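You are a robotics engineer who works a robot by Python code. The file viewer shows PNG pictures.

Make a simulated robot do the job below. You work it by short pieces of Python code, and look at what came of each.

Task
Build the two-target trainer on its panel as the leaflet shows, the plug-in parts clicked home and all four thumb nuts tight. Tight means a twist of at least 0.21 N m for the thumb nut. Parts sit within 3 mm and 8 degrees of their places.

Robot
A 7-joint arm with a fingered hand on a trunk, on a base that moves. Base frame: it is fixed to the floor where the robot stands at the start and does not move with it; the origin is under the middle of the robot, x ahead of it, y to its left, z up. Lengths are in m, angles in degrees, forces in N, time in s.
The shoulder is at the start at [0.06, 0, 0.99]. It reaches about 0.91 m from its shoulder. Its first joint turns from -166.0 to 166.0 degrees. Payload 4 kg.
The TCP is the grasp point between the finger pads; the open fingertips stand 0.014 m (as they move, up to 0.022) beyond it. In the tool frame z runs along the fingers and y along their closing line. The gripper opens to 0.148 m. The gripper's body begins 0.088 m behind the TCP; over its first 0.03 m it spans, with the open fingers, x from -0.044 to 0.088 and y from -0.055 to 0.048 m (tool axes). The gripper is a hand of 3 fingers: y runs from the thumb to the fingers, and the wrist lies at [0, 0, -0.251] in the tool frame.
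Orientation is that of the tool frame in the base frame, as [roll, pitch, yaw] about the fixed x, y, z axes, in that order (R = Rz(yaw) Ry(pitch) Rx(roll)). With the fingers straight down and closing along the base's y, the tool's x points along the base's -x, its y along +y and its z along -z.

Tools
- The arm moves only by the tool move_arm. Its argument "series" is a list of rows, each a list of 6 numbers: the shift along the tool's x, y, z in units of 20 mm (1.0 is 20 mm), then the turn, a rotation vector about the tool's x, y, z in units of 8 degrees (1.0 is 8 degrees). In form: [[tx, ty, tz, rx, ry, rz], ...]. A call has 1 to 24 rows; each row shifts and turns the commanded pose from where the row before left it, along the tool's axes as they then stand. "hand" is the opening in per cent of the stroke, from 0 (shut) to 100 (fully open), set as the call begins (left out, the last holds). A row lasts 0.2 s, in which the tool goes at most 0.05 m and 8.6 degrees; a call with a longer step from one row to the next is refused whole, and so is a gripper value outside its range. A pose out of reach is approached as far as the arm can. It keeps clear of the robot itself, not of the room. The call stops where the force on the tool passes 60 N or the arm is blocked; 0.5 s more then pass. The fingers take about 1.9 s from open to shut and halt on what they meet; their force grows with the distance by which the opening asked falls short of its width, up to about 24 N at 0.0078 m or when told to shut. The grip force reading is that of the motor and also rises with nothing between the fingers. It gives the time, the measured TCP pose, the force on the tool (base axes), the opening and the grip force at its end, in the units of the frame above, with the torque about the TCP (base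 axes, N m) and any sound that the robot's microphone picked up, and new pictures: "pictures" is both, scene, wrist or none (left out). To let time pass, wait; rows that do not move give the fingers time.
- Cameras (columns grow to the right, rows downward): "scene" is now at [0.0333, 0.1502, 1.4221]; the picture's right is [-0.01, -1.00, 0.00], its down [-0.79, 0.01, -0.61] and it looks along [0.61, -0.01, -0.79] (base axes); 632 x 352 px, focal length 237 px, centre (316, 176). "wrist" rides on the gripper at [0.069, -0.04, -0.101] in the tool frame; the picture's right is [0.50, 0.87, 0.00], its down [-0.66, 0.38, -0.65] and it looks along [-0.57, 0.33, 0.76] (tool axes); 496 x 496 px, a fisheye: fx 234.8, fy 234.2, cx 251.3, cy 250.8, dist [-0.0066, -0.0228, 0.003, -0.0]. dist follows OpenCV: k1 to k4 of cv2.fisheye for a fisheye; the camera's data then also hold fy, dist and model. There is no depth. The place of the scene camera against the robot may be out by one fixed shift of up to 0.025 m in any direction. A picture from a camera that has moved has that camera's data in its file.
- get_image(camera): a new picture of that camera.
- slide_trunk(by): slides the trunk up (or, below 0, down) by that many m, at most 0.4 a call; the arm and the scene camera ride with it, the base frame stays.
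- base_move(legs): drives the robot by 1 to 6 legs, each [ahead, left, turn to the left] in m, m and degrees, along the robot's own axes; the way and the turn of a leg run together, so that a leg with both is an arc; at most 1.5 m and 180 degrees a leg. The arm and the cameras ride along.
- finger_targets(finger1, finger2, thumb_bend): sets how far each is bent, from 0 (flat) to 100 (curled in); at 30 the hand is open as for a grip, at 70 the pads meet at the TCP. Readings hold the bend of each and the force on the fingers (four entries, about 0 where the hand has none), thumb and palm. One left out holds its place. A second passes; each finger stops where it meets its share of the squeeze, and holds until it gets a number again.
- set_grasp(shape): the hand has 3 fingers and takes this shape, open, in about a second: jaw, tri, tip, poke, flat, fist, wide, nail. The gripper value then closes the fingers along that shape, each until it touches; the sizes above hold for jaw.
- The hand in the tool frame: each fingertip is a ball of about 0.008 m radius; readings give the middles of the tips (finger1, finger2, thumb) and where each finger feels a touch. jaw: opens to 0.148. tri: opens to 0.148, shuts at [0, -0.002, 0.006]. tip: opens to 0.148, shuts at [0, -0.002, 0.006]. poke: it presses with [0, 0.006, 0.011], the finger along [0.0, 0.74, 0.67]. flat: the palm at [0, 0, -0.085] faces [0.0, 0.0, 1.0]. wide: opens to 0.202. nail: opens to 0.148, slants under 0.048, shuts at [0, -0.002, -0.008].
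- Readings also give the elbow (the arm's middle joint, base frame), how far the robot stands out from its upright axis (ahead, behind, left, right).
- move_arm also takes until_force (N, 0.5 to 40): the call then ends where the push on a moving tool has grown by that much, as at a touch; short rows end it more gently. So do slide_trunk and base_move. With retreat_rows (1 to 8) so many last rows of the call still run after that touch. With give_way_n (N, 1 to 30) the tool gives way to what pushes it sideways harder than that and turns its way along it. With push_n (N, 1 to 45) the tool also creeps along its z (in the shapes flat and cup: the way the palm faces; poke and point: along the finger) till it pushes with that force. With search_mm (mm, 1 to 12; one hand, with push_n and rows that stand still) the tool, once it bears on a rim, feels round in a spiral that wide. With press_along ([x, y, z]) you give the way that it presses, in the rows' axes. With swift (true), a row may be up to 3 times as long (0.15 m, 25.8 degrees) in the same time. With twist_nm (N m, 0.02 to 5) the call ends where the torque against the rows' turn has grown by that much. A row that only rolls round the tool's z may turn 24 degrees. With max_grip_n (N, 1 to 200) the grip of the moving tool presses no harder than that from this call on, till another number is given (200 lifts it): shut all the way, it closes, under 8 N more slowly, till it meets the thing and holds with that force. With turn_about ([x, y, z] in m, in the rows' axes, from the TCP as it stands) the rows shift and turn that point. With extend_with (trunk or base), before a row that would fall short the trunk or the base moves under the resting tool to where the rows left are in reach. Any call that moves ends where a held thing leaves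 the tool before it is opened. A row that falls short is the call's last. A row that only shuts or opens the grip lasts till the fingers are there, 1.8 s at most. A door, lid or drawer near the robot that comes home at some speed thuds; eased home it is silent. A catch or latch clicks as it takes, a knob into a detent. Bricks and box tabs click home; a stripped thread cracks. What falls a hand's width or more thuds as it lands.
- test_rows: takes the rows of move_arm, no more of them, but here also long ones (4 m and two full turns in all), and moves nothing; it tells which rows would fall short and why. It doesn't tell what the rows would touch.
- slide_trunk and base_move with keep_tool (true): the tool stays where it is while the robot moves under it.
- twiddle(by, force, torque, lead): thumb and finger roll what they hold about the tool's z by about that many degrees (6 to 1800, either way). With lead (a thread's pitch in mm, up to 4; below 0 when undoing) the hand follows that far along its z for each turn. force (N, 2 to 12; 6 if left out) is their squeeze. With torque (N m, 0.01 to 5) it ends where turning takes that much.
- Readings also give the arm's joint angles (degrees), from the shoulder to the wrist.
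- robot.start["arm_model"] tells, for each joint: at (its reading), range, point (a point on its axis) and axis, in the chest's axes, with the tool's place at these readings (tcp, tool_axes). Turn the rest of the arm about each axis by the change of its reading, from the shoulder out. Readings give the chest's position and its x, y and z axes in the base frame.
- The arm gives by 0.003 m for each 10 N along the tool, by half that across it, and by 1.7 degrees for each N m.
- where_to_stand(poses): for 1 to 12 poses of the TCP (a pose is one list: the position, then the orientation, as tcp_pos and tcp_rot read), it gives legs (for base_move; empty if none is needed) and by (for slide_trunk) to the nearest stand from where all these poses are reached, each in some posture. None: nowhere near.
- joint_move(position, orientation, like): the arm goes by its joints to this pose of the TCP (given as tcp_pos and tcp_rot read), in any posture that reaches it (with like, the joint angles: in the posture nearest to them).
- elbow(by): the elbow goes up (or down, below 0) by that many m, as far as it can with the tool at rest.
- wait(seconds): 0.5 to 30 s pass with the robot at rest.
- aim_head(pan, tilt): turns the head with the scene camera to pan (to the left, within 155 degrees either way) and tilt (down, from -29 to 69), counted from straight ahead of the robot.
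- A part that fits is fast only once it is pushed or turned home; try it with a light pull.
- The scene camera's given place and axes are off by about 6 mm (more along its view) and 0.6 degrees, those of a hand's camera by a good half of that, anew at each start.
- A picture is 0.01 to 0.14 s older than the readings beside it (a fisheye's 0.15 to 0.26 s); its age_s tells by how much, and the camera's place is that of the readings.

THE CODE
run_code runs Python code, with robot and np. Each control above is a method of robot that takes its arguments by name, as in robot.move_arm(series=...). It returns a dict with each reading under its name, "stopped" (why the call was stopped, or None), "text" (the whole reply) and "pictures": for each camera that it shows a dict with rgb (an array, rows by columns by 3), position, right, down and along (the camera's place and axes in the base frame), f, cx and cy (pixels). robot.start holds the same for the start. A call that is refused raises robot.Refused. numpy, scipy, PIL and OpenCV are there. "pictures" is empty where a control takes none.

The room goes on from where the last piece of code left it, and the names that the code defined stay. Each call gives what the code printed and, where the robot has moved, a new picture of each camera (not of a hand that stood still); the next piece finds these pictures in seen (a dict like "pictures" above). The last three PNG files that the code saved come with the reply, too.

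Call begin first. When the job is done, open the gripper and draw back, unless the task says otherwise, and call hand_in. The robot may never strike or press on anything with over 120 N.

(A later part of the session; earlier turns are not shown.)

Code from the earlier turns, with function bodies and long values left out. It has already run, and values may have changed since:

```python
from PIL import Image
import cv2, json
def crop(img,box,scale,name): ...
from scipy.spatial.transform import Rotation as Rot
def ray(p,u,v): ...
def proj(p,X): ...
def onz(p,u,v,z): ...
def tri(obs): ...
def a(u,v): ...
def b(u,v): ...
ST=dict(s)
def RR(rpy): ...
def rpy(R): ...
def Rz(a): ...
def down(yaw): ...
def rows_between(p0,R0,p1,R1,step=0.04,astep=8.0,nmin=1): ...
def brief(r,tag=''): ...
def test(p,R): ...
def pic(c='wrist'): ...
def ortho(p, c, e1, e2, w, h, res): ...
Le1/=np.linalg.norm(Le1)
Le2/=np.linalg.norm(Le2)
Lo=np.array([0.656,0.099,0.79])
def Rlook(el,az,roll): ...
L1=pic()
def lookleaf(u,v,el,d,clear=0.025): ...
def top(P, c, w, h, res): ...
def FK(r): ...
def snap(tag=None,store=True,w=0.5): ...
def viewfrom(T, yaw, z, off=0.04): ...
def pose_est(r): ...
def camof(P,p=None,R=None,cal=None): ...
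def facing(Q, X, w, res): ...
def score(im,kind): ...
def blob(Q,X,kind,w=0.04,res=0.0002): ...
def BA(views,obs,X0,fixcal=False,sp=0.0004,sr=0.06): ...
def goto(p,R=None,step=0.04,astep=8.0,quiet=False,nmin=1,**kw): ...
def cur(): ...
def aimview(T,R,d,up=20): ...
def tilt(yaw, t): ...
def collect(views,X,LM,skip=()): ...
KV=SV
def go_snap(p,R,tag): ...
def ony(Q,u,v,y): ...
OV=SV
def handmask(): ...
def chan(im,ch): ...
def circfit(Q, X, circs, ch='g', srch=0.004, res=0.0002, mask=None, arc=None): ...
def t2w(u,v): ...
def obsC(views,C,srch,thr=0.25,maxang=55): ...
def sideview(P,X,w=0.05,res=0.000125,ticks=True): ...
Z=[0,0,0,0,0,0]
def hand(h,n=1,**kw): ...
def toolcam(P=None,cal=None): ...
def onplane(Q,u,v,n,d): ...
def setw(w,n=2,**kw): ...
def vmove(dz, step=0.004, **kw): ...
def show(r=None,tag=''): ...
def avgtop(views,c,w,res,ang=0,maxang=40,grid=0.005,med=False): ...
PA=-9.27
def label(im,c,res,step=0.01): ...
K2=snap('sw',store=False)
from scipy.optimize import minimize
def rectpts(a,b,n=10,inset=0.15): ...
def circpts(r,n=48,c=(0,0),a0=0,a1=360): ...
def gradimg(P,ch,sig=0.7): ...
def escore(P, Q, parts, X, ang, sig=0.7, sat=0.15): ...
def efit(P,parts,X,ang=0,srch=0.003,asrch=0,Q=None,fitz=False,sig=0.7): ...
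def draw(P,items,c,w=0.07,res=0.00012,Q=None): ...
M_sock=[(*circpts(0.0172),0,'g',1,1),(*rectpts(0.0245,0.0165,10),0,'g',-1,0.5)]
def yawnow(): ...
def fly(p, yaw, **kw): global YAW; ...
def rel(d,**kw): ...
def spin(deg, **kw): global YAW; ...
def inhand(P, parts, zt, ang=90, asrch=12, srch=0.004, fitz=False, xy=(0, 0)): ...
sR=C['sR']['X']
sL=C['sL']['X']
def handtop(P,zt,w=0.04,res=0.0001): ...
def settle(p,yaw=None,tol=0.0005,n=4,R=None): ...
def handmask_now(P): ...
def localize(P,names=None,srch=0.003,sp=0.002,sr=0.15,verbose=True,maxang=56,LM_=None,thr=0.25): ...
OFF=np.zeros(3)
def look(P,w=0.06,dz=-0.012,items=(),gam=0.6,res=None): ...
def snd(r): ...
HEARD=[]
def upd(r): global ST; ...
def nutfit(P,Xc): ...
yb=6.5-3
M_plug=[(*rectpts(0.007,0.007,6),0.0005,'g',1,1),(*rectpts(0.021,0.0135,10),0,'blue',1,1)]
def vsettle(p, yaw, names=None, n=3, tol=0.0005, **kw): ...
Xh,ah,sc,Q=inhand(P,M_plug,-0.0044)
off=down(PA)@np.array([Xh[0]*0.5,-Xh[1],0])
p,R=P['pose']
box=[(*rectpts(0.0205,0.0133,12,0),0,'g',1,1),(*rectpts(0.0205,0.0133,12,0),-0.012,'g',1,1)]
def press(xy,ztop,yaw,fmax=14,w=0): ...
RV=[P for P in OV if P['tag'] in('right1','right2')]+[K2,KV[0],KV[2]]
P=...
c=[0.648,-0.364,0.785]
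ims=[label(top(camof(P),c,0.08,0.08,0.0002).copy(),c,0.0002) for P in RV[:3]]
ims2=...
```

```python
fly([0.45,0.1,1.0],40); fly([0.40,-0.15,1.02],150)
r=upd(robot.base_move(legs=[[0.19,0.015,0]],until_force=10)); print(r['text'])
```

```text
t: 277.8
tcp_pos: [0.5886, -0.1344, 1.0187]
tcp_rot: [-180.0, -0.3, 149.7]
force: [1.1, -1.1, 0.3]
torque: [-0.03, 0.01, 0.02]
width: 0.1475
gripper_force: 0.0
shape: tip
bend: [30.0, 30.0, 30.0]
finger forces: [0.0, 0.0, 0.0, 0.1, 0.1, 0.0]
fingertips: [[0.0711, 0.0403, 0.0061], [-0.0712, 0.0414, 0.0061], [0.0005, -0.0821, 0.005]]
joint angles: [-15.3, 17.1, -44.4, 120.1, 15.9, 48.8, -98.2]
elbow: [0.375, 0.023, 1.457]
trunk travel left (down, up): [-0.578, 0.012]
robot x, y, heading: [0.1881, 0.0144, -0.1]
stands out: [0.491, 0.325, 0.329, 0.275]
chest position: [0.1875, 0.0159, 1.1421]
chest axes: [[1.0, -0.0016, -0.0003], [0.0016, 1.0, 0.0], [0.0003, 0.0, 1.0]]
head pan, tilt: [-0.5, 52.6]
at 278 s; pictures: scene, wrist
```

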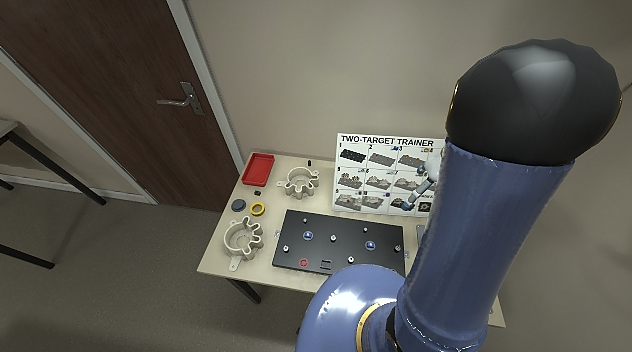

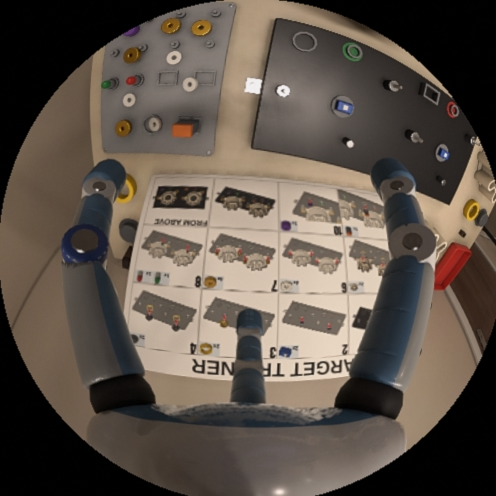

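```python
fly([0.56,-0.03,0.90],150)
P=snap(store=False); localize(P,srch=0.005,sp=0.004,sr=0.3); print(ST['joint angles'],ST['elbow'])
fly([0.58,-0.25,0.92],160); setw(0.07)
fly([0.62,-0.40,0.92],165); A1=snap(store=False); print(ST['joint angles'],ST['elbow'],ST['stands out'])
fly([0.68,-0.43,0.88],170); A2=snap(store=False); print(ST['joint angles'],ST['elbow'],ST['stands out'])
c=[0.70,-0.36,0.767]
Image.fromarray(label(top(camof(A2),c,0.2,0.24,0.00025).copy(),c,0.00025,0.02)).save('a.png')
Image.fromarray(A1['rgb']).resize((992,992),Image.LANCZOS).save('b.png')
```

```text
loc d(mm) [ 0.48 -0.17  0.95] rot [-0.05 -0.05  0.02] {'gh': [0.0, -0.1], 'kh': [-0.1, -0.1], 'shR1': [0.0, -0.1], 'shR2': [-0.2, 0.1], 'pR': [0.3, 0.3]}
[-18.6, 25.4, -29.4, 135.8, 30.2, 24.5, -96.4] [0.4165, 0.0526, 1.4335]
[32.0, 52.0, -27.1, 77.4, 25.6, 56.8, -139.4] [0.4827, -0.1557, 1.3274] [0.508, 0.325, 0.329, 0.495]
[35.0, 66.6, -24.2, 54.4, 24.9, 63.2, -136.8] [0.503, -0.1857, 1.2469] [0.57, 0.325, 0.329, 0.521]
at 287 s; pictures: scene, wrist, a.png, b.png
```

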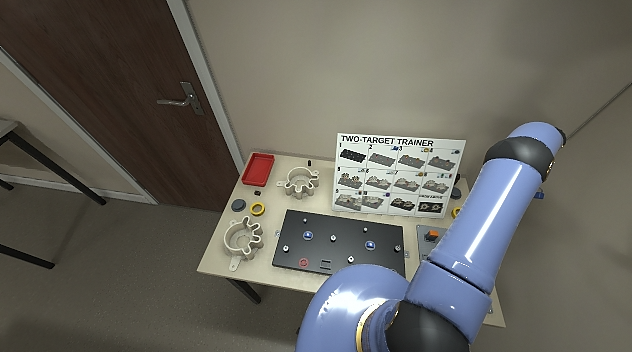

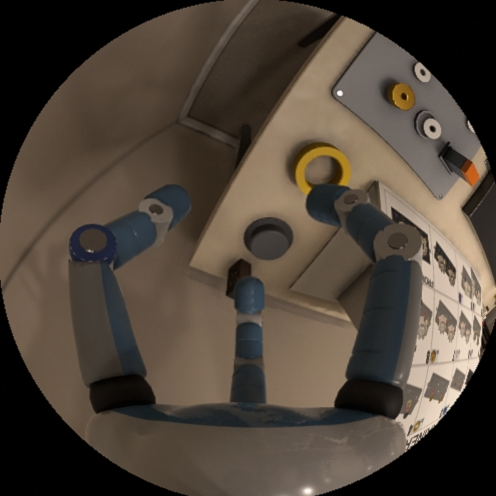

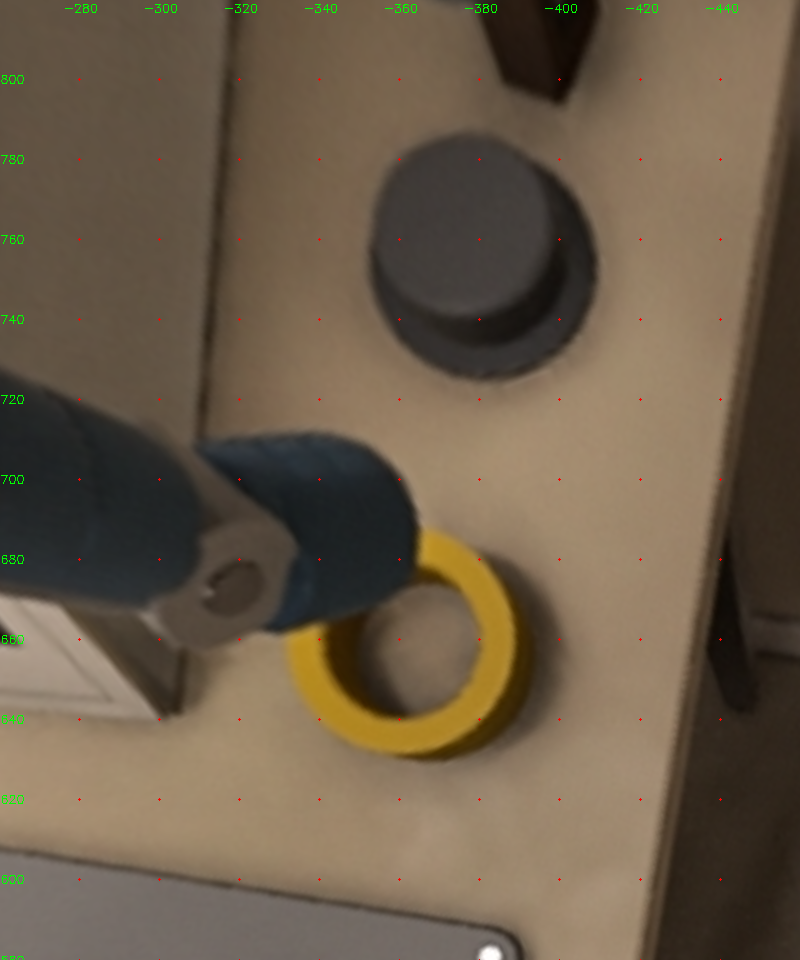

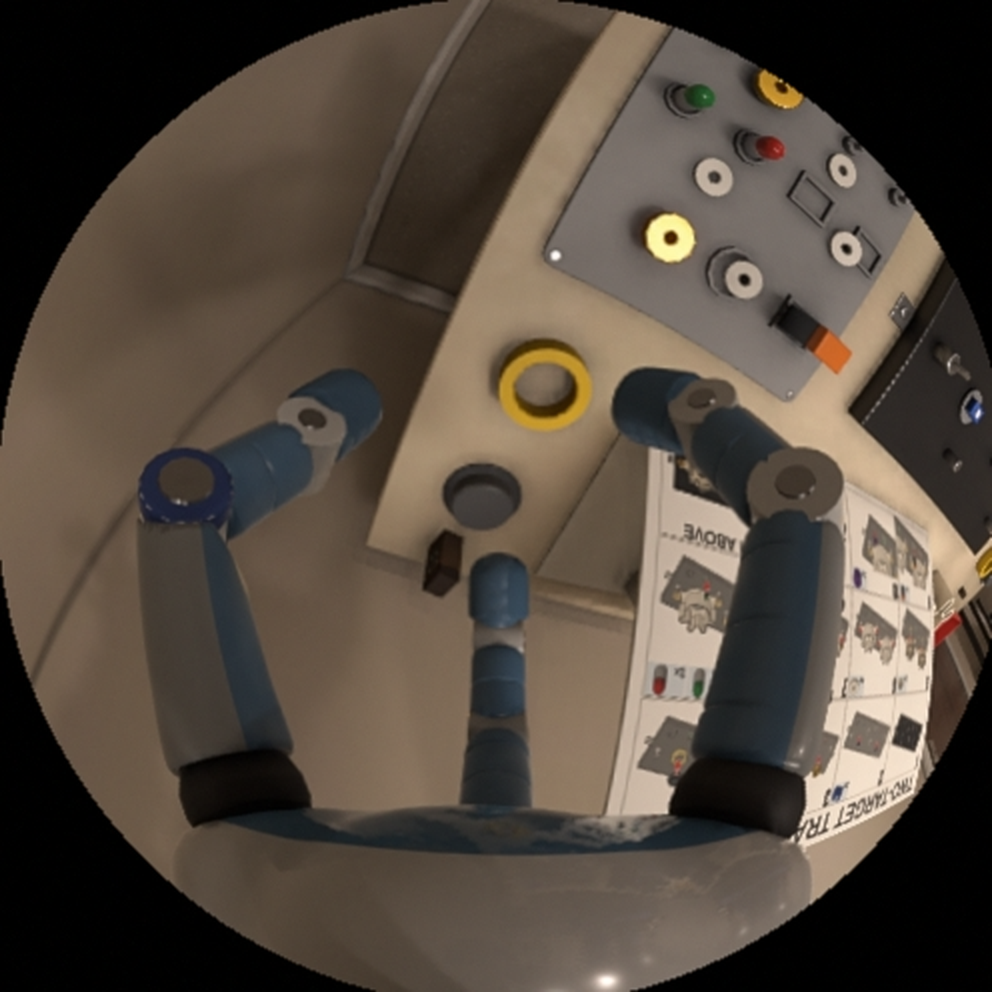

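```python
def mfit(views,parts,X0,ang=0,fitr=None,asrch=0):
    # joint fit over several views: x,y,z (and angle)
    Qs=[camof(P) for P in views]; X0=np.array(X0,float); x=np.zeros(4)
    for sig in (2.0,1.2,0.7):
        f=lambda x:-sum(escore(P,Q,parts,X0+x[:3]/1000,ang+(x[3] if asrch else 0),sig) for P,Q in zip(views,Qs))+1e-5*x[3]**2
        sol=minimize(f,x,method='Nelder-Mead',options=dict(initial_simplex=np.vstack([x,x+sig*np.eye(4)]),xatol=0.02,fatol=1e-5)); x=sol.x
    return X0+x[:3]/1000,ang+x[3],-sol.fun/len(views)
M_ring=[(*circpts(0.026),0,'g',0,0.5),(*circpts(0.018),0,'g',-1,1)]
print('ring',mfit([A1,A2]+RV[:3],M_ring,[0.654,-0.365,0.784]))
M_cap=[(*circpts(0.0275),0.003,'g',-1,1)]
for z in (0.78,0.783): print(z,onz(camof(A2),*proj(camof(A2),[0.763,-0.376,0.767]),z))
print('cap',mfit([A1,A2]+RV[:2],M_cap,[0.752,-0.381,0.767]))
# leaflet top right corner
Qa=camof(L1,*[np.array(v) for v in ([0.648,-0.1015,1.0595],RR([153.3,37.7,133.9]))])
uv=proj(L1,Lo+Le1*(0.2+(1020-600)*0.0004)+Le2*(0.15+(450-125)*0.0004))
print(tri([(Qa,*uv),(camof(KV[-1]),*proj(camof(KV[-1]),[0.77,-0.32,1.04]))])[0], ony(Qa,*uv,-0.32))
setw(0.064)
fly([0.654,-0.366,0.86],175); settle([0.654,-0.366,0.835],175)
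P=snap(store=False); show(); print(ST['elbow'])
Xr,_,sc=efit(P,M_ring,[0.654,-0.365,0.784]); print(Xr,sc)
Image.fromarray(draw(P,[(M_ring,Xr,0,(255,0,0))],Xr+[0,0,0.01],0.14,0.0002)).save('a.png')
```

```text
ring (array([ 0.6576, -0.3652,  0.7776]), np.float64(0.008224264411647409), np.float64(0.7919363900611252))
0.78 [ 0.7531 -0.3808  0.78  ]
0.783 [ 0.7509 -0.382   0.783 ]
cap (array([ 0.7527, -0.3807,  0.7639]), np.float64(2.124535651615281), np.float64(0.8641726788384426))
[ 0.8076 -0.3253  1.0286] [ 0.8005 -0.32    1.0246]
 t 291.2 p [ 0.6542 -0.3664  0.8351] rpy [-179.8   -0.1  175.1] F [-0.4, -0.4, 0.3] T [0.03, -0.03, 0.02] w 0.0646 gf 0.0 ff [0.1, 0.0, 0.0, 0.1, 0.0, 0.0] stop None {'mean force': [-0.2, 0.17, -0.19]}
[0.51, -0.1475, 1.2821]
[ 0.6542 -0.3663  0.784 ] 0.9565954600875306
at 291 s; pictures: scene, wrist, a.png
```

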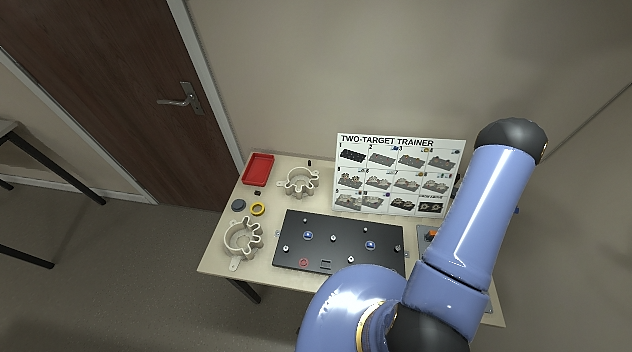

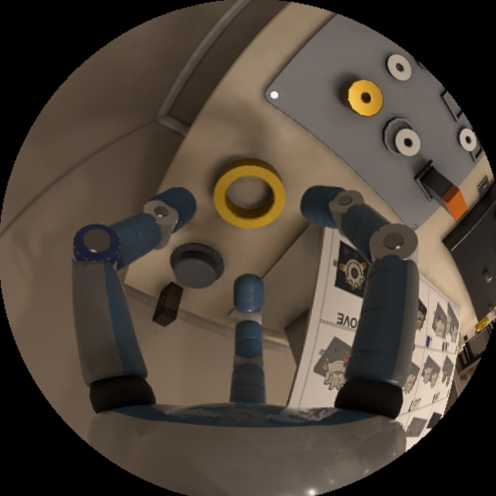

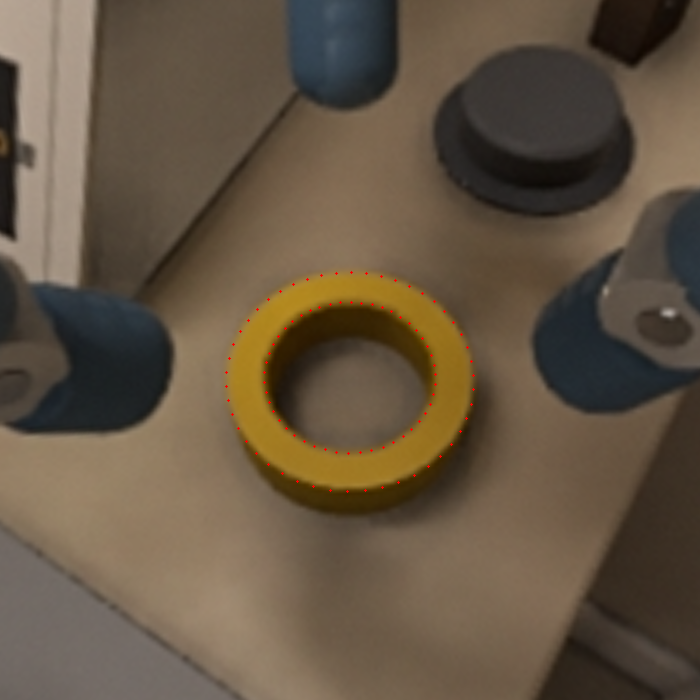

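```python
rel([0.0008,0.0003,0])
r=vmove(0.7855-cur()[0][2],0.003,until_force=2.5); show()
if not r['stopped']:
    r=hand(0,2,max_grip_n=5); show(); print(r['fingertips']); zg=cur()[0][2]
    vmove(0.03,0.005); P=snap(store=False); show()
    Xh,ah,sc,Q=inhand(P,M_ring,0.783-zg,0,0); print(Xh,sc)
    Image.fromarray(draw(P,[(M_ring,Xh,0,(255,0,0))],Xh,0.09,0.00015,Q=Q)).save('a.png')
```

```text
t 295.7 p [ 0.654  -0.3655  0.7854] rpy [-179.8   -0.2  175.1] F [0.8, -0.5, 0.5] T [-0.01, 0.0, -0.02] w 0.0646 gf 0.0 ff [0.0, 0.0, 0.1, 0.0, 0.0, 0.0] stop None {}
 t 297.4 p [ 0.6551 -0.3666  0.79  ] rpy [-179.8   -0.   175.1] F [0.2, 0.9, 5.4] T [0.03, 0.02, -0.02] w 0.0459 gf 5.4 ff [3.6, 3.6, 0.0, 0.0, 1.7, 0.0] stop None {'mean force': [-0.25, 0.06, 1.3], 'touch': [[0.0231, 0.014, 0.012], [-0.0237, 0.0141, 0.0114], [0.0001, -0.0255, 0.0119]]}
[[0.0248, 0.014, 0.0042], [-0.0254, 0.0146, 0.0035], [-0.0002, -0.0274, 0.0049]]
 t 299.5 p [ 0.6559 -0.3654  0.8171] rpy [-179.8   -0.1  175.1] F [-0.2, 0.5, 0.4] T [0.02, 0.01, -0.02] w 0.0417 gf 5.0 ff [2.5, 2.4, 0.0, 0.0, 1.5, 0.0] stop None {'mean force': [-0.19, -0.04, 0.07], 'touch': [[0.0226, 0.0129, 0.0138], [-0.0236, 0.0139, 0.0134], [-0.001, -0.027, 0.0141]]}
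[ 0.004  0.002 -0.007] 0.43888148858108683
at 300 s; pictures: scene, wrist, a.png
```

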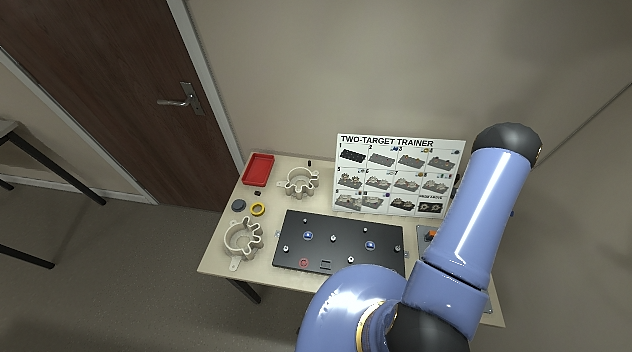

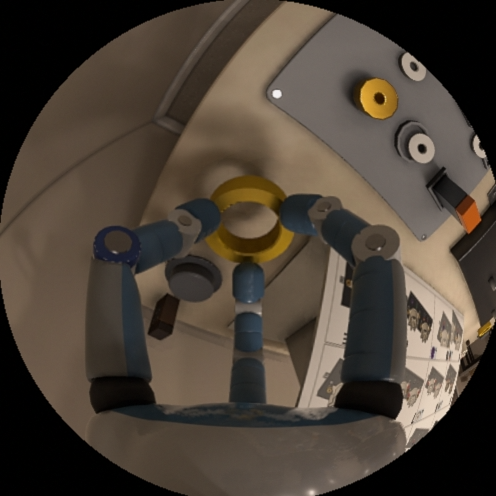

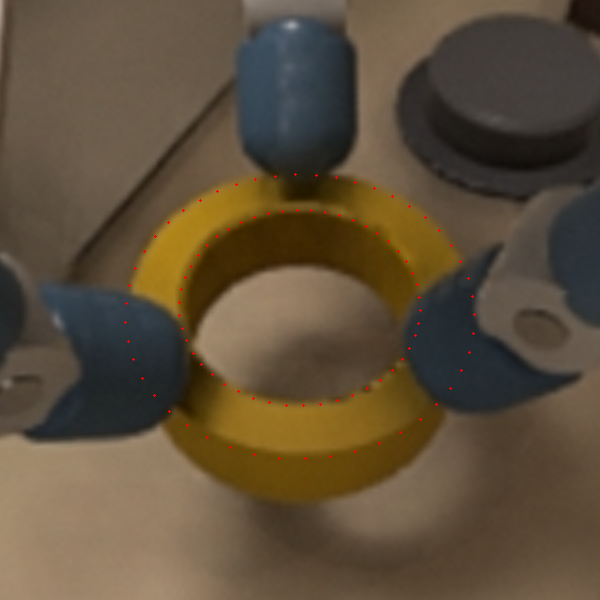

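```python
r=vmove(-0.032,0.002,until_force=2); show()
setw(0.064); P=snap(store=False); show()
for z in (0.776,0.778,0.78,0.782): print(efit(P,M_ring,[0.656,-0.365,z],srch=0.004))
Xr,_,_=efit(P,M_ring,[0.656,-0.365,0.778],srch=0.004)
rel([Xr[0]-cur()[0][0],Xr[1]-cur()[0][1],0])
r=vmove(0.773-cur()[0][2],0.0015,until_force=2); show()
P=snap(store=False); Image.fromarray(draw(P,[(M_ring,Xr,0,(255,0,0))],Xr,0.1,0.00015)).save('a.png')
```

```text
t 303.0 p [ 0.6546 -0.3664  0.7899] rpy [-179.7   -0.1  175.1] F [-0.3, -0.3, 1.9] T [-0.05, 0.01, -0.02] w 0.0417 gf 5.0 ff [2.8, 2.3, 0.0, 0.0, 2.7, 0.0] stop stopped in row 15: the force on the tool changed by as much as was asked; the commanded pose now lies on the row's line, as far along as the tool got {'touch': [[0.023, 0.0123, 0.0139], [-0.0228, 0.0146, 0.0137], [0.0002, -0.0255, 0.0131]], 'stopped in row 15': "the force on the tool changed by as much as was asked; the commanded pose now lies on the row's line, as far along as the tool got"}
 t 304.8 p [ 0.6546 -0.3665  0.7897] rpy [-179.8   -0.1  175.1] F [-0.8, 0.5, 0.2] T [0.0, -0.02, -0.05] w 0.0648 gf 0.0 ff [0.0, 0.0, 0.0, 0.0, 0.1, 0.0] stop None {'mean force': [0.2, 0.03, -0.1]}
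(array([ 0.6548, -0.3671,  0.776 ]), 0, np.float64(0.5890320545427612))
(array([ 0.6537, -0.3679,  0.778 ]), 0, np.float64(0.7659131659068238))
(array([ 0.6526, -0.3684,  0.78  ]), 0, np.float64(0.8419764261234318))
(array([ 0.6515, -0.3688,  0.782 ]), 0, np.float64(0.8153380821635788))
 t 308.4 p [ 0.6556 -0.3676  0.7748] rpy [-179.8   -0.   175.1] F [0.2, 0.5, 0.9] T [0.03, -0.02, -0.01] w 0.0648 gf 0.0 ff [0.1, 0.6, 0.0, 0.0, 0.0, 0.0] stop stopped in row 12: the force on the tool changed by as much as was asked; the commanded pose now lies on the row's line, as far along as the tool got {'touch': [None, [-0.0337, 0.0198, 0.0157], None], 'stopped in row 12': "the force on the tool changed by as much as was asked; the commanded pose now lies on the row's line, as far along as the tool got"}
at 309 s; pictures: scene, wrist, a.png
```

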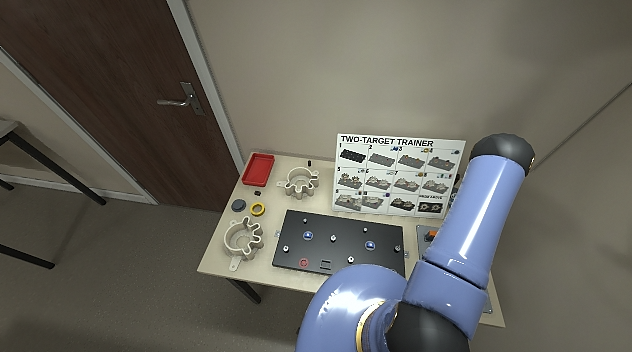

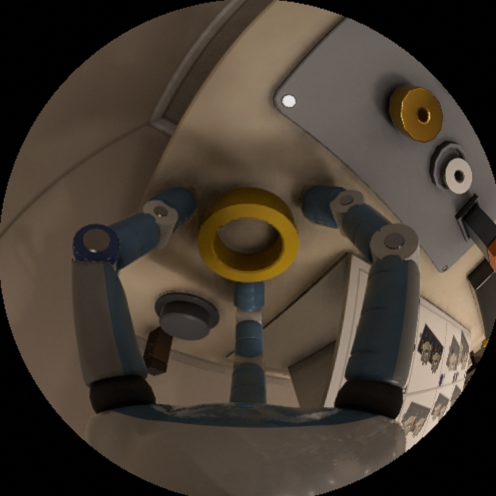

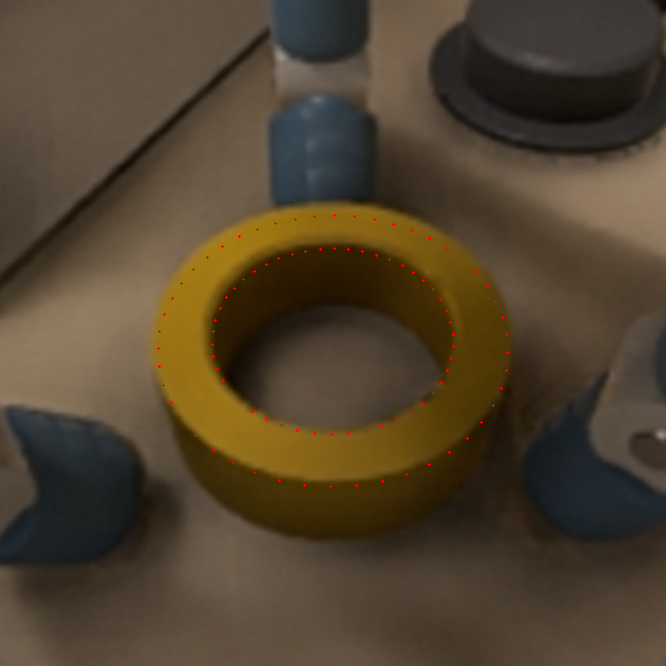

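```python
ZT=0.760
rel([0.6532-cur()[0][0],-0.368-cur()[0][1],0.779-cur()[0][2]]); show()
r=hand(0,2,max_grip_n=3); show(); print(r['fingertips']); zg=cur()[0][2]
vmove(0.03,0.005); P=snap(store=False); show(); print(ST['fingertips'])
Xh,ah,sc,Q=inhand(P,M_ring,0.7795-zg,0,0); print(Xh,sc)
Image.fromarray(draw(P,[(M_ring,Xh,0,(255,0,0))],Xh,0.09,0.00015,Q=Q)).save('a.png')
```

```text
t 309.6 p [ 0.6535 -0.3685  0.7788] rpy [-179.8   -0.   175.1] F [-1.3, 0.7, 0.4] T [-0.03, -0.01, -0.03] w 0.0649 gf 0.0 ff [0.0, 0.1, 0.0, 0.0, 0.0, 0.0] stop None {}
 t 311.0 p [ 0.6533 -0.3683  0.7788] rpy [-179.8   -0.1  175.1] F [-0.4, -0.1, 1.4] T [0.01, 0.02, 0.01] w 0.0499 gf 3.2 ff [2.6, 2.5, 0.1, 0.0, 2.7, 0.0] stop None {'mean force': [0.01, -0.02, 0.07], 'touch': [[0.0242, 0.0131, 0.0067], [-0.0222, 0.0145, 0.0058], [-0.0002, -0.0261, 0.0063]]}
[[0.0295, 0.0169, 0.0058], [-0.0297, 0.0175, 0.0061], [0.0001, -0.0315, 0.0064]]
 t 313.1 p [ 0.6538 -0.3676  0.8086] rpy [-179.8   -0.1  175.1] F [-0.4, 0.3, 0.7] T [0.01, -0.01, 0.01] w 0.0498 gf 2.8 ff [2.6, 2.6, 0.1, 0.0, 2.8, 0.0] stop None {'mean force': [0.11, -0.05, -0.51], 'touch': [[0.0242, 0.0134, 0.006], [-0.0234, 0.0144, 0.006], [0.0003, -0.0261, 0.0065]]}
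[[0.0295, 0.0169, 0.0058], [-0.0297, 0.0175, 0.0061], [0.0001, -0.0315, 0.0064]]
[ 0.0021 -0.0001  0.0007] 0.6383942247323491
at 313 s; pictures: scene, wrist, a.png
```

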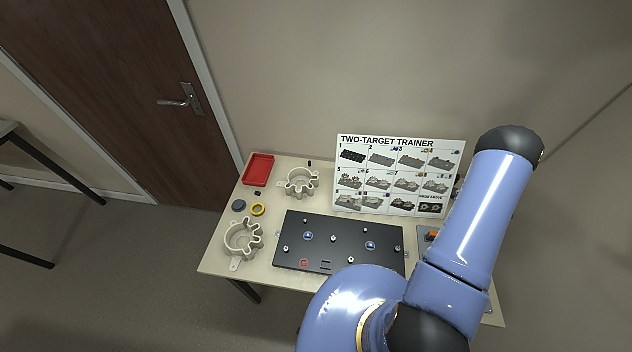

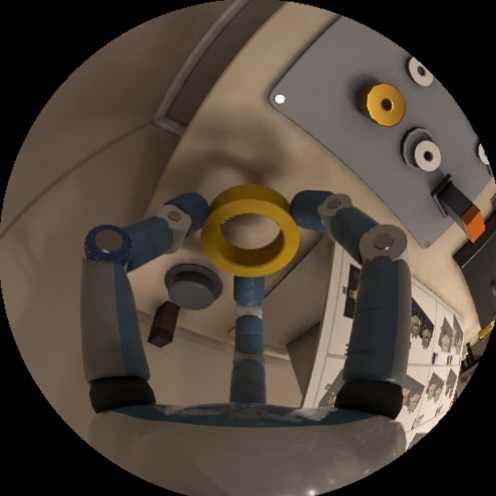

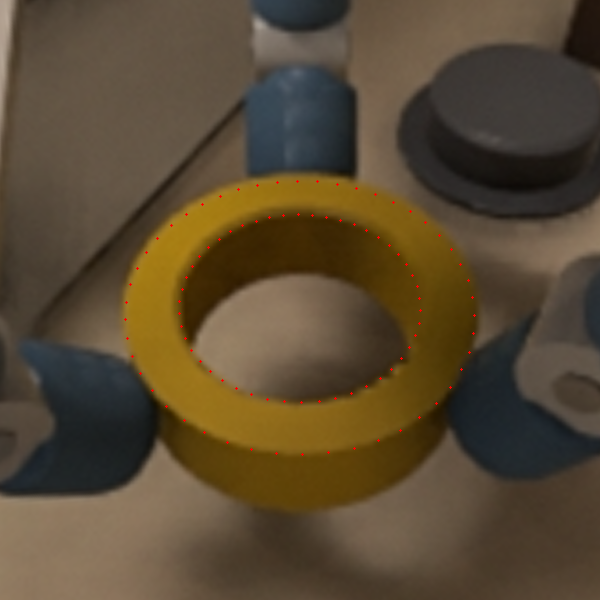

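```python
def center3(tips=None):
    t=np.array(ST['fingertips'] if tips is None else tips)[:,:2]
    A=2*(t[1:]-t[0]); b=(t[1:]**2).sum(1)-(t[0]**2).sum(); c=np.linalg.solve(A,b); return c,np.linalg.norm(t[0]-c)
print(center3())
M_ring=[(*circpts(0.027),0,'g',0,0.5),(*circpts(0.0185),0,'g',-1,1)]
Xh,ah,sc,Q=inhand(P,M_ring,-0.0017,0,0); print(Xh,sc)
fly([0.62,-0.37,0.88],175); fly([0.55,-0.2,0.89],140); fly([sR[0],sR[1],0.88],103)
off=down(103)@np.array([0,0.0015,0])
fly([sR[0]-off[0],sR[1]-off[1],0.822],103)
P=vsettle([sR[0]-off[0],sR[1]-off[1],0.815],103); show(); print(ST['joint angles'])
p=P['pose'][0]
Image.fromarray(look(P,0.09,items=[(M_sock[:1],sR,0,(255,0,0)),(M_ring,p+off+[0,0,-0.0017],0,(0,255,0)),(M_ring,p+off+[0,0,-0.0188],0,(0,255,255))])).save('a.png')
```

```text
(array([-0.0003,  0.0018]), np.float64(0.033347253051636015))
[ 0.0002 -0.0011 -0.0017] 0.6677520681682385
loc d(mm) [-0.39  0.48 -0.46] rot [ 0.21 -0.09  0.17] {'gh': [0.1, 0.1], 'kh': [0.2, 0.1], 'shR2': [-1.2, -0.8], 'shL1': [0.1, 1.2], 'pR': [0.1, -0.1]}
loc d(mm) [-1.07  0.38 -0.59] rot [ 0.21 -0.13  0.14] {'gh': [0.1, 0.0], 'kh': [0.3, 0.1], 'shR2': [-1.2, -0.9], 'shL1': [0.1, 1.4], 'pR': [0.1, -0.1]}
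loc d(mm) [-0.88 -0.66 -1.11] rot [ 0.26 -0.02  0.01] {'gh': [-0.1, -0.2], 'kh': [0.0, -0.0], 'shR2': [-1.9, 0.2], 'shL1': [0.1, 0.5], 'pR': [0.5, -0.4]}
vsettle err [-0.8   0.31  0.38]
 t 320.4 p [ 0.5296 -0.0062  0.8157] rpy [179.8   0.  103.1] F [-0.3, -0.2, 0.1] T [0.0, 0.01, -0.01] w 0.0507 gf 2.1 ff [2.9, 3.0, 0.0, 0.0, 2.7, 0.0] stop None {'mean force': [-0.11, -0.05, -0.36], 'touch': [[0.0234, 0.0125, 0.0053], [-0.0244, 0.0138, 0.005], [0.0, -0.0256, 0.0058]]}
[-2.9, 37.8, -7.4, 140.6, 71.0, 4.9, -87.1]
at 320 s; pictures: scene, wrist, a.png
```

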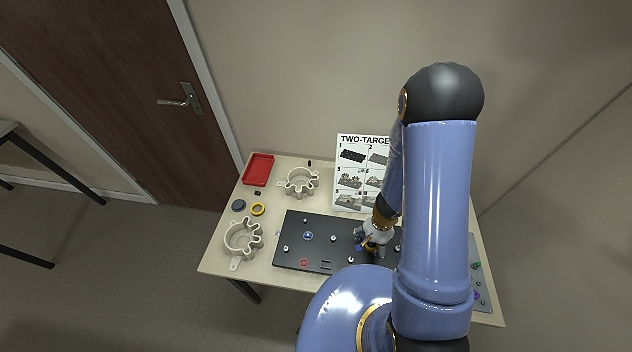

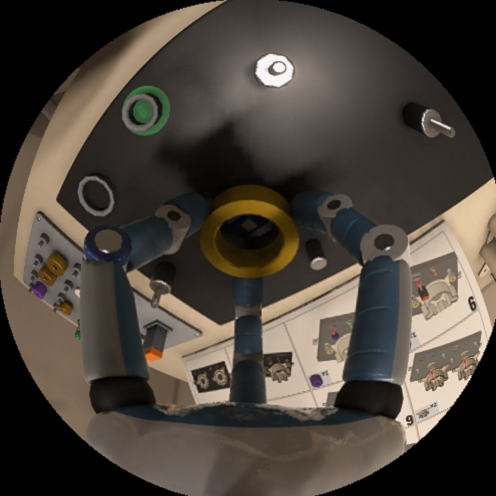

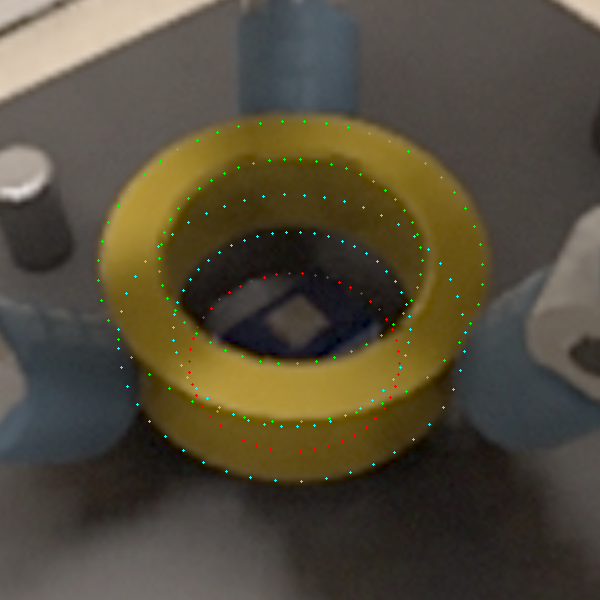

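```python
rel([-0.0005,0.0002,-0.004])
r=vmove(-0.014,0.001,until_force=2); show()
r=upd(robot.wait(seconds=0.5)); show()
if cur()[0][2]<0.8035:
    setw(0.066); vmove(0.04,0.008)
P=snap(store=False); localize(P,names=['gh','kh','shL1','pR','shR1'])
print(efit(P,M_ring,[sR[0],sR[1],0.799]),sR)
Image.fromarray(draw(P,[(M_ring,[sR[0],sR[1],0.799],0,(255,0,0))],sR,0.09,0.00015)).save('a.png')
```

```text
t 324.3 p [ 0.529  -0.0067  0.8003] rpy [179.8   0.  103.1] F [0.5, -1.3, 2.6] T [0.01, 0.02, 0.01] w 0.0511 gf 3.4 ff [3.0, 2.9, 0.0, 0.0, 2.9, 0.0] stop stopped in row 13: the force on the tool changed by as much as was asked; the commanded pose now lies on the row's line, as far along as the tool got {'touch': [[0.0242, 0.013, 0.0049], [-0.0244, 0.0143, 0.0046], [-0.0001, -0.0258, 0.0063]], 'stopped in row 13': "the force on the tool changed by as much as was asked; the commanded pose now lies on the row's line, as far along as the tool got"}
 t 324.8 p [ 0.529  -0.0067  0.8003] rpy [179.8   0.  103.1] F [-0.1, 0.4, 0.4] T [0.02, 0.01, 0.03] w 0.0511 gf 2.5 ff [3.0, 2.8, 0.0, 0.0, 3.1, 0.0] stop None {'mean force': [0.2, -0.31, 1.74], 'touch': [[0.0245, 0.0132, 0.0054], [-0.024, 0.0139, 0.0055], [0.0004, -0.0255, 0.0061]]}
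loc d(mm) [ 0.13  0.47 -0.69] rot [ 0.02  0.05 -0.01] {'gh': [-0.4, -0.0], 'kh': [0.1, -0.1], 'shL1': [-0.1, 0.4], 'pR': [0.2, -0.2], 'shR1': [0.0, 0.0]}
(array([ 0.5296, -0.0064,  0.799 ]), 0, np.float64(1.4436109544367564)) [ 0.5294 -0.0062  0.7871]
at 328 s; pictures: scene, wrist, a.png
```

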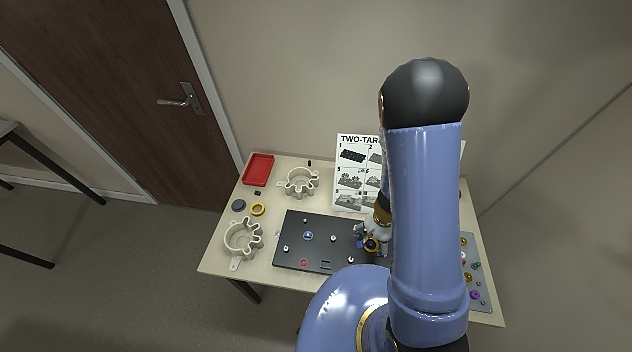

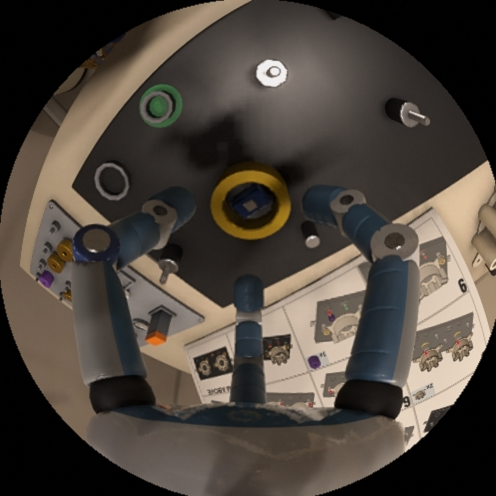

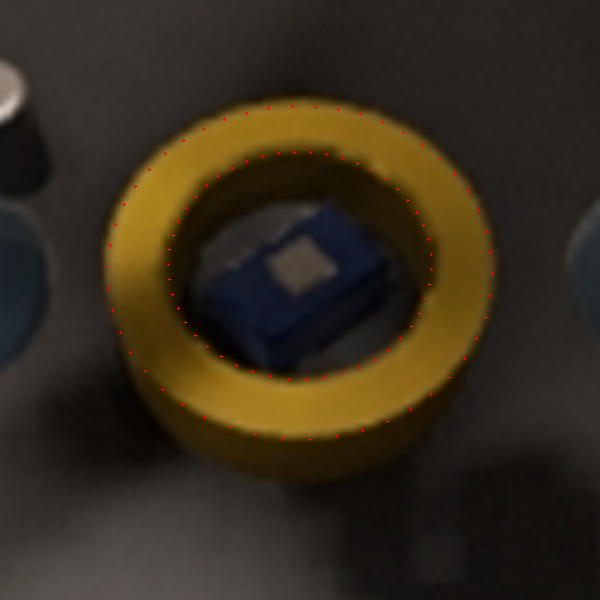

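```python
vmove(0.06,0.02); hand(100)
LV=[]
for p_,y_ in (([0.62,0.25,0.92],150),([0.72,0.39,0.90],150),([0.62,0.40,0.90],150),([0.56,0.39,0.90],90),([0.62,0.40,0.90],30),([0.76,0.26,0.92],100),([0.82,0.23,0.92],150),([0.76,0.25,0.92],195)):
    if p_[0]==0.62 and y_==150 and not LV: pass
    t=test(np.array(p_),down(y_))
    if 'every row' not in t: print(p_,y_,t[:200]); continue
    fly(p_,y_); LV.append(snap(store=False))
c=[0.62,0.41,0.765]
Image.fromarray(label(top(camof(LV[1]),c,0.22,0.3,0.0003).copy(),c,0.0003,0.02)).save('a.png')
c=[0.81,0.23,0.765]
Image.fromarray(label(top(camof(LV[-2]),c,0.28,0.26,0.0003).copy(),c,0.0003,0.02)).save('b.png')
```

```text
at 350 s; pictures: scene, wrist, a.png, b.png
```

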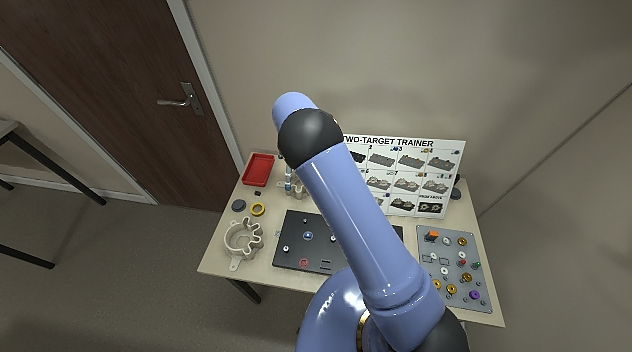

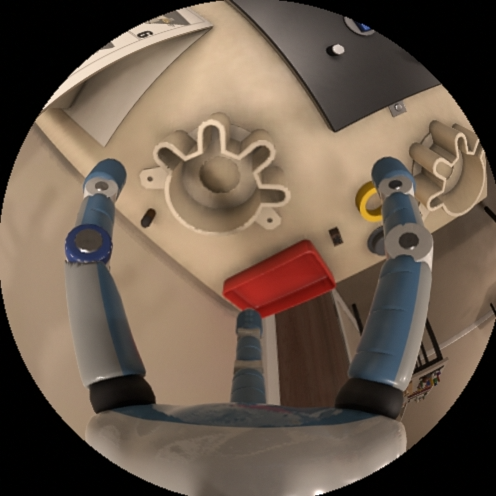

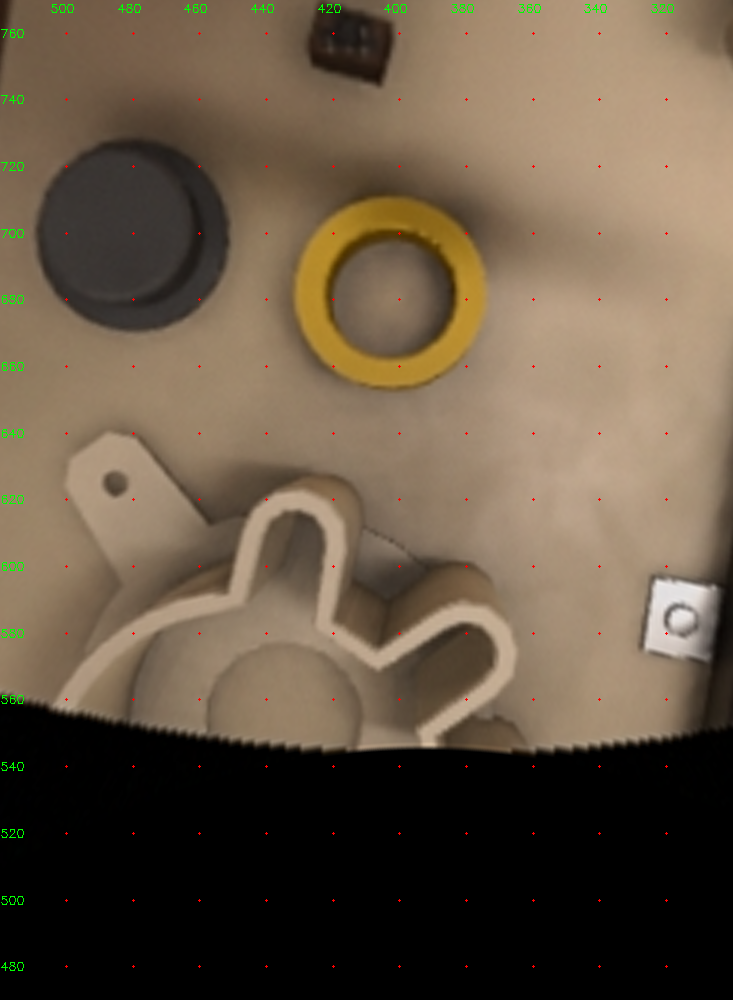

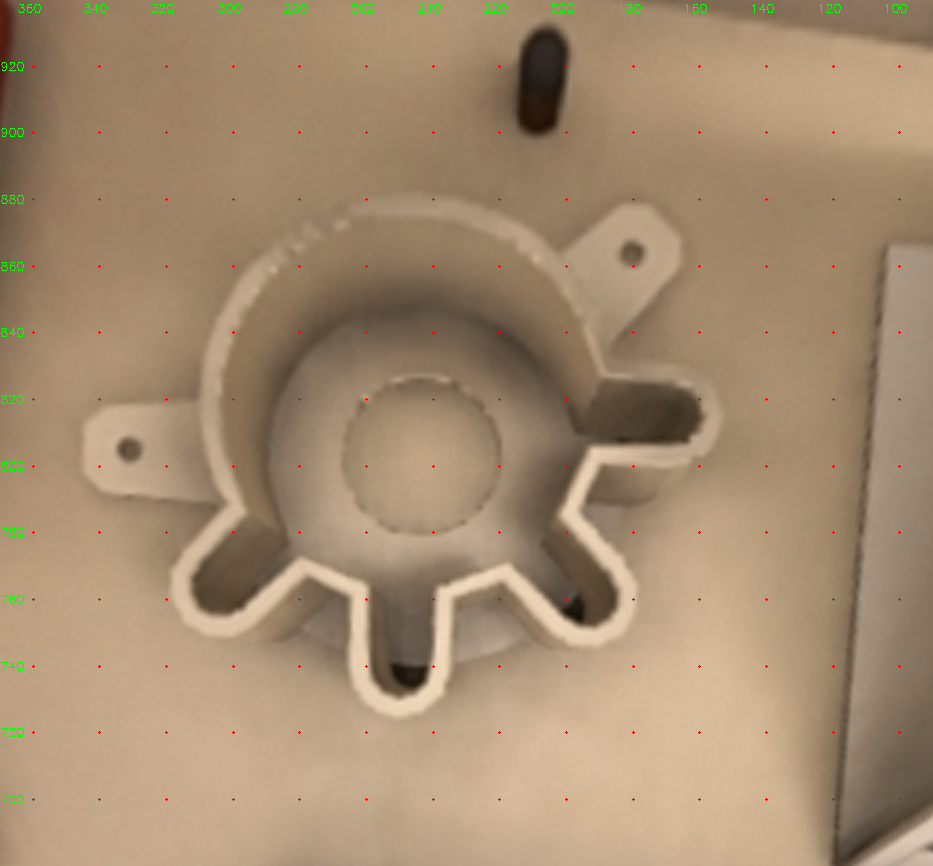

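```python
setw(0.066)
fly([0.70,0.36,0.90],150); fly([0.682,0.4025,0.85],135); settle([0.682,0.4025,0.832],135)
P=snap(store=False); Xr,_,sc=efit(P,M_ring,[0.682,0.4025,0.7772]); print(Xr,sc)
im1=draw(P,[(M_ring,Xr,0,(255,0,0))],Xr+[0,0,0.01],0.15,0.00025)
rel([Xr[0]-cur()[0][0],Xr[1]-cur()[0][1],0])
r=vmove(0.779-cur()[0][2],0.003,until_force=2.5); show()
if not r['stopped']:
    r=hand(0,2,max_grip_n=3); show(); zg=cur()[0][2]
    vmove(0.03,0.005); vmove(0.04,0.01); P=snap(store=False); show(); print(center3())
    Xh,ah,sc,Q=inhand(P,M_ring,0.7772-zg,0,0); print(Xh,sc)
    Image.fromarray(np.hstack([im1,draw(P,[(M_ring,Xh,0,(255,0,0))],Xh,0.09,0.00015,Q=Q)[:600]])).save('a.png')
```

```text
[0.6788 0.4038 0.7772] 0.6256694059872295
 t 362.2 p [0.6786 0.4043 0.7798] rpy [-179.8   -0.4  134.8] F [-0.9, 0.9, 0.4] T [-0.01, -0.03, 0.0] w 0.0669 gf 0.1 ff [0.0, 0.0, 0.0, 0.0, 0.0, 0.0] stop None {}
 t 363.6 p [0.6788 0.4044 0.7799] rpy [-179.9   -0.3  134.8] F [-0.1, 0.0, -0.7] T [-0.04, 0.04, -0.01] w 0.0504 gf 2.9 ff [2.2, 2.2, 0.1, 0.0, 2.3, 0.1] stop None {'mean force': [-0.28, 0.05, 0.06], 'touch': [[0.0239, 0.013, 0.005], [-0.0237, 0.0145, 0.0059], [-0.0003, -0.0262, 0.0066]]}
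 t 366.9 p [0.6793 0.4034 0.8503] rpy [-179.6    0.1  134.8] F [0.3, -0.6, -1.0] T [0.0, 0.0, -0.02] w 0.0504 gf 3.0 ff [2.3, 2.2, 0.1, 0.0, 2.2, 0.0] stop None {'mean force': [-0.08, -0.05, 0.19], 'touch': [[0.0245, 0.0129, 0.0054], [-0.0231, 0.0131, 0.0064], [0.0008, -0.0262, 0.0057]]}
(array([0.0001, 0.0013]), np.float64(0.03289935517871584))
[-0.0005 -0.0011 -0.0027] 0.4302258359779669
at 367 s; pictures: scene, wrist, a.png
```

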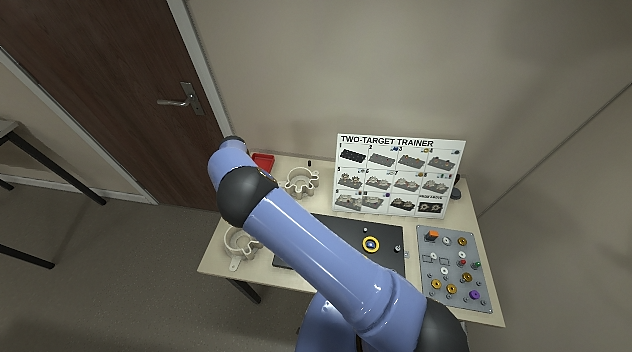

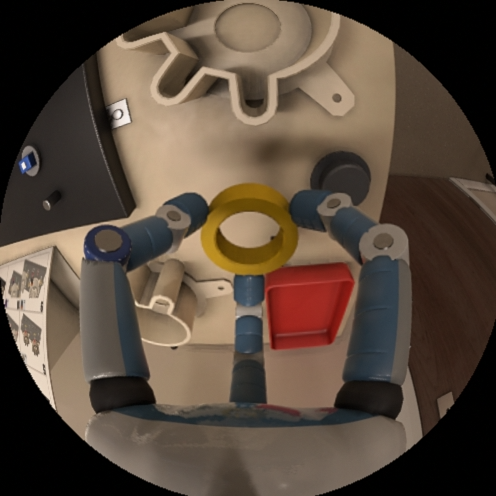

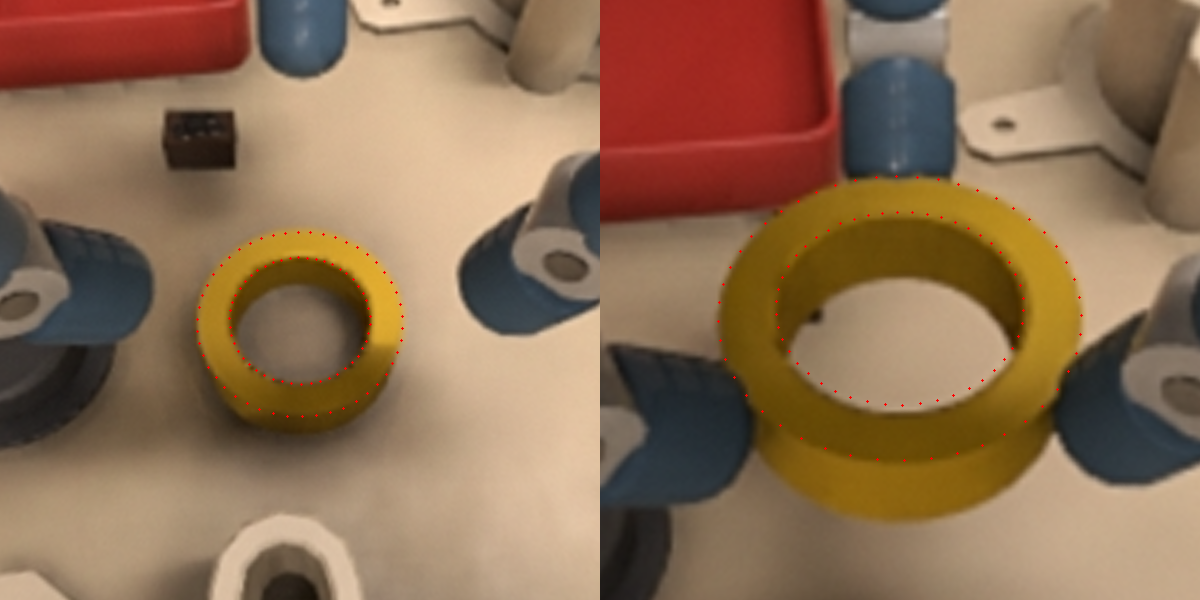

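```python
def place_round(xy,yaw,offt,z_hover,z_seat,w_open,names=None,force=2,lift=0.04,check=None):
    off=down(yaw)@np.array([offt[0],offt[1],0])
    fly([xy[0]-off[0],xy[1]-off[1],max(cur()[0][2],0.86)],yaw)
    fly([xy[0]-off[0],xy[1]-off[1],z_hover+0.004],yaw)
    P=vsettle([xy[0]-off[0],xy[1]-off[1],z_hover],yaw,names=names)
    r=vmove(z_seat-0.003-z_hover,0.001,until_force=force); show()
    z=cur()[0][2]
    if r['stopped'] and z<z_seat+0.002:
        setw(w_open); vmove(lift,0.008); return True
    print('NOT SEATED',z); return False
vmove(0.02,0.02)
ok=place_round(sL,103,(0,0.0013),0.813,0.8015,0.066,names=['rh','pL','shL1','shL2'])
P=snap(store=False); localize(P,names=['rh','pL','shL1','shL2'])
print(efit(P,M_ring,[sL[0],sL[1],0.799]),sL)
Image.fromarray(draw(P,[(M_ring,[sL[0],sL[1],0.799],0,(255,0,0))],sL,0.09,0.00018)).save('a.png')
```

```text
loc d(mm) [-0.15 -0.39 -1.43] rot [ 0.07 -0.05  0.18] {'rh': [-0.1, -0.6], 'pL': [0.7, 0.1], 'shL1': [0.1, -0.1], 'shL2': [-0.3, 0.5]}
loc d(mm) [-0.87 -0.17 -1.58] rot [ 0.03 -0.04  0.27] {'rh': [-0.1, -0.9], 'pL': [0.6, 0.0], 'shL1': [0.1, -0.0], 'shL2': [-0.4, 0.4]}
loc d(mm) [-0.85 -0.14 -1.54] rot [ 0.04 -0.04  0.26] {'rh': [-0.1, -0.8], 'pL': [0.6, 0.0], 'shL1': [0.1, -0.1], 'shL2': [-0.4, 0.5]}
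vsettle err [-0.83 -0.02 -0.07]
 t 376.1 p [0.5646 0.2067 0.8021] rpy [179.8  -0.1 103.1] F [0.0, -0.4, 1.5] T [-0.04, 0.01, -0.02] w 0.0509 gf 2.9 ff [2.3, 2.4, 0.0, 0.1, 2.3, 0.0] stop stopped in row 15: the force on the tool changed by as much as was asked; the commanded pose now lies on the row's line, as far along as the tool got {'touch': [[0.023, 0.0124, 0.0062], [-0.024, 0.0132, 0.0056], [0.0, -0.0264, 0.0058]], 'stopped in row 15': "the force on the tool changed by as much as was asked; the commanded pose now lies on the row's line, as far along as the tool got"}
loc d(mm) [-0.93 -0.41 -1.44] rot [ 0.07 -0.02  0.21] {'rh': [-0.1, -0.5], 'pL': [0.5, 0.1], 'shL1': [0.2, -0.2], 'shL2': [-0.4, 0.5]}
(array([0.5647, 0.2065, 0.799 ]), 0, np.float64(1.3570993731674243)) [0.5641 0.206  0.7871]
at 379 s; pictures: scene, wrist, a.png
```

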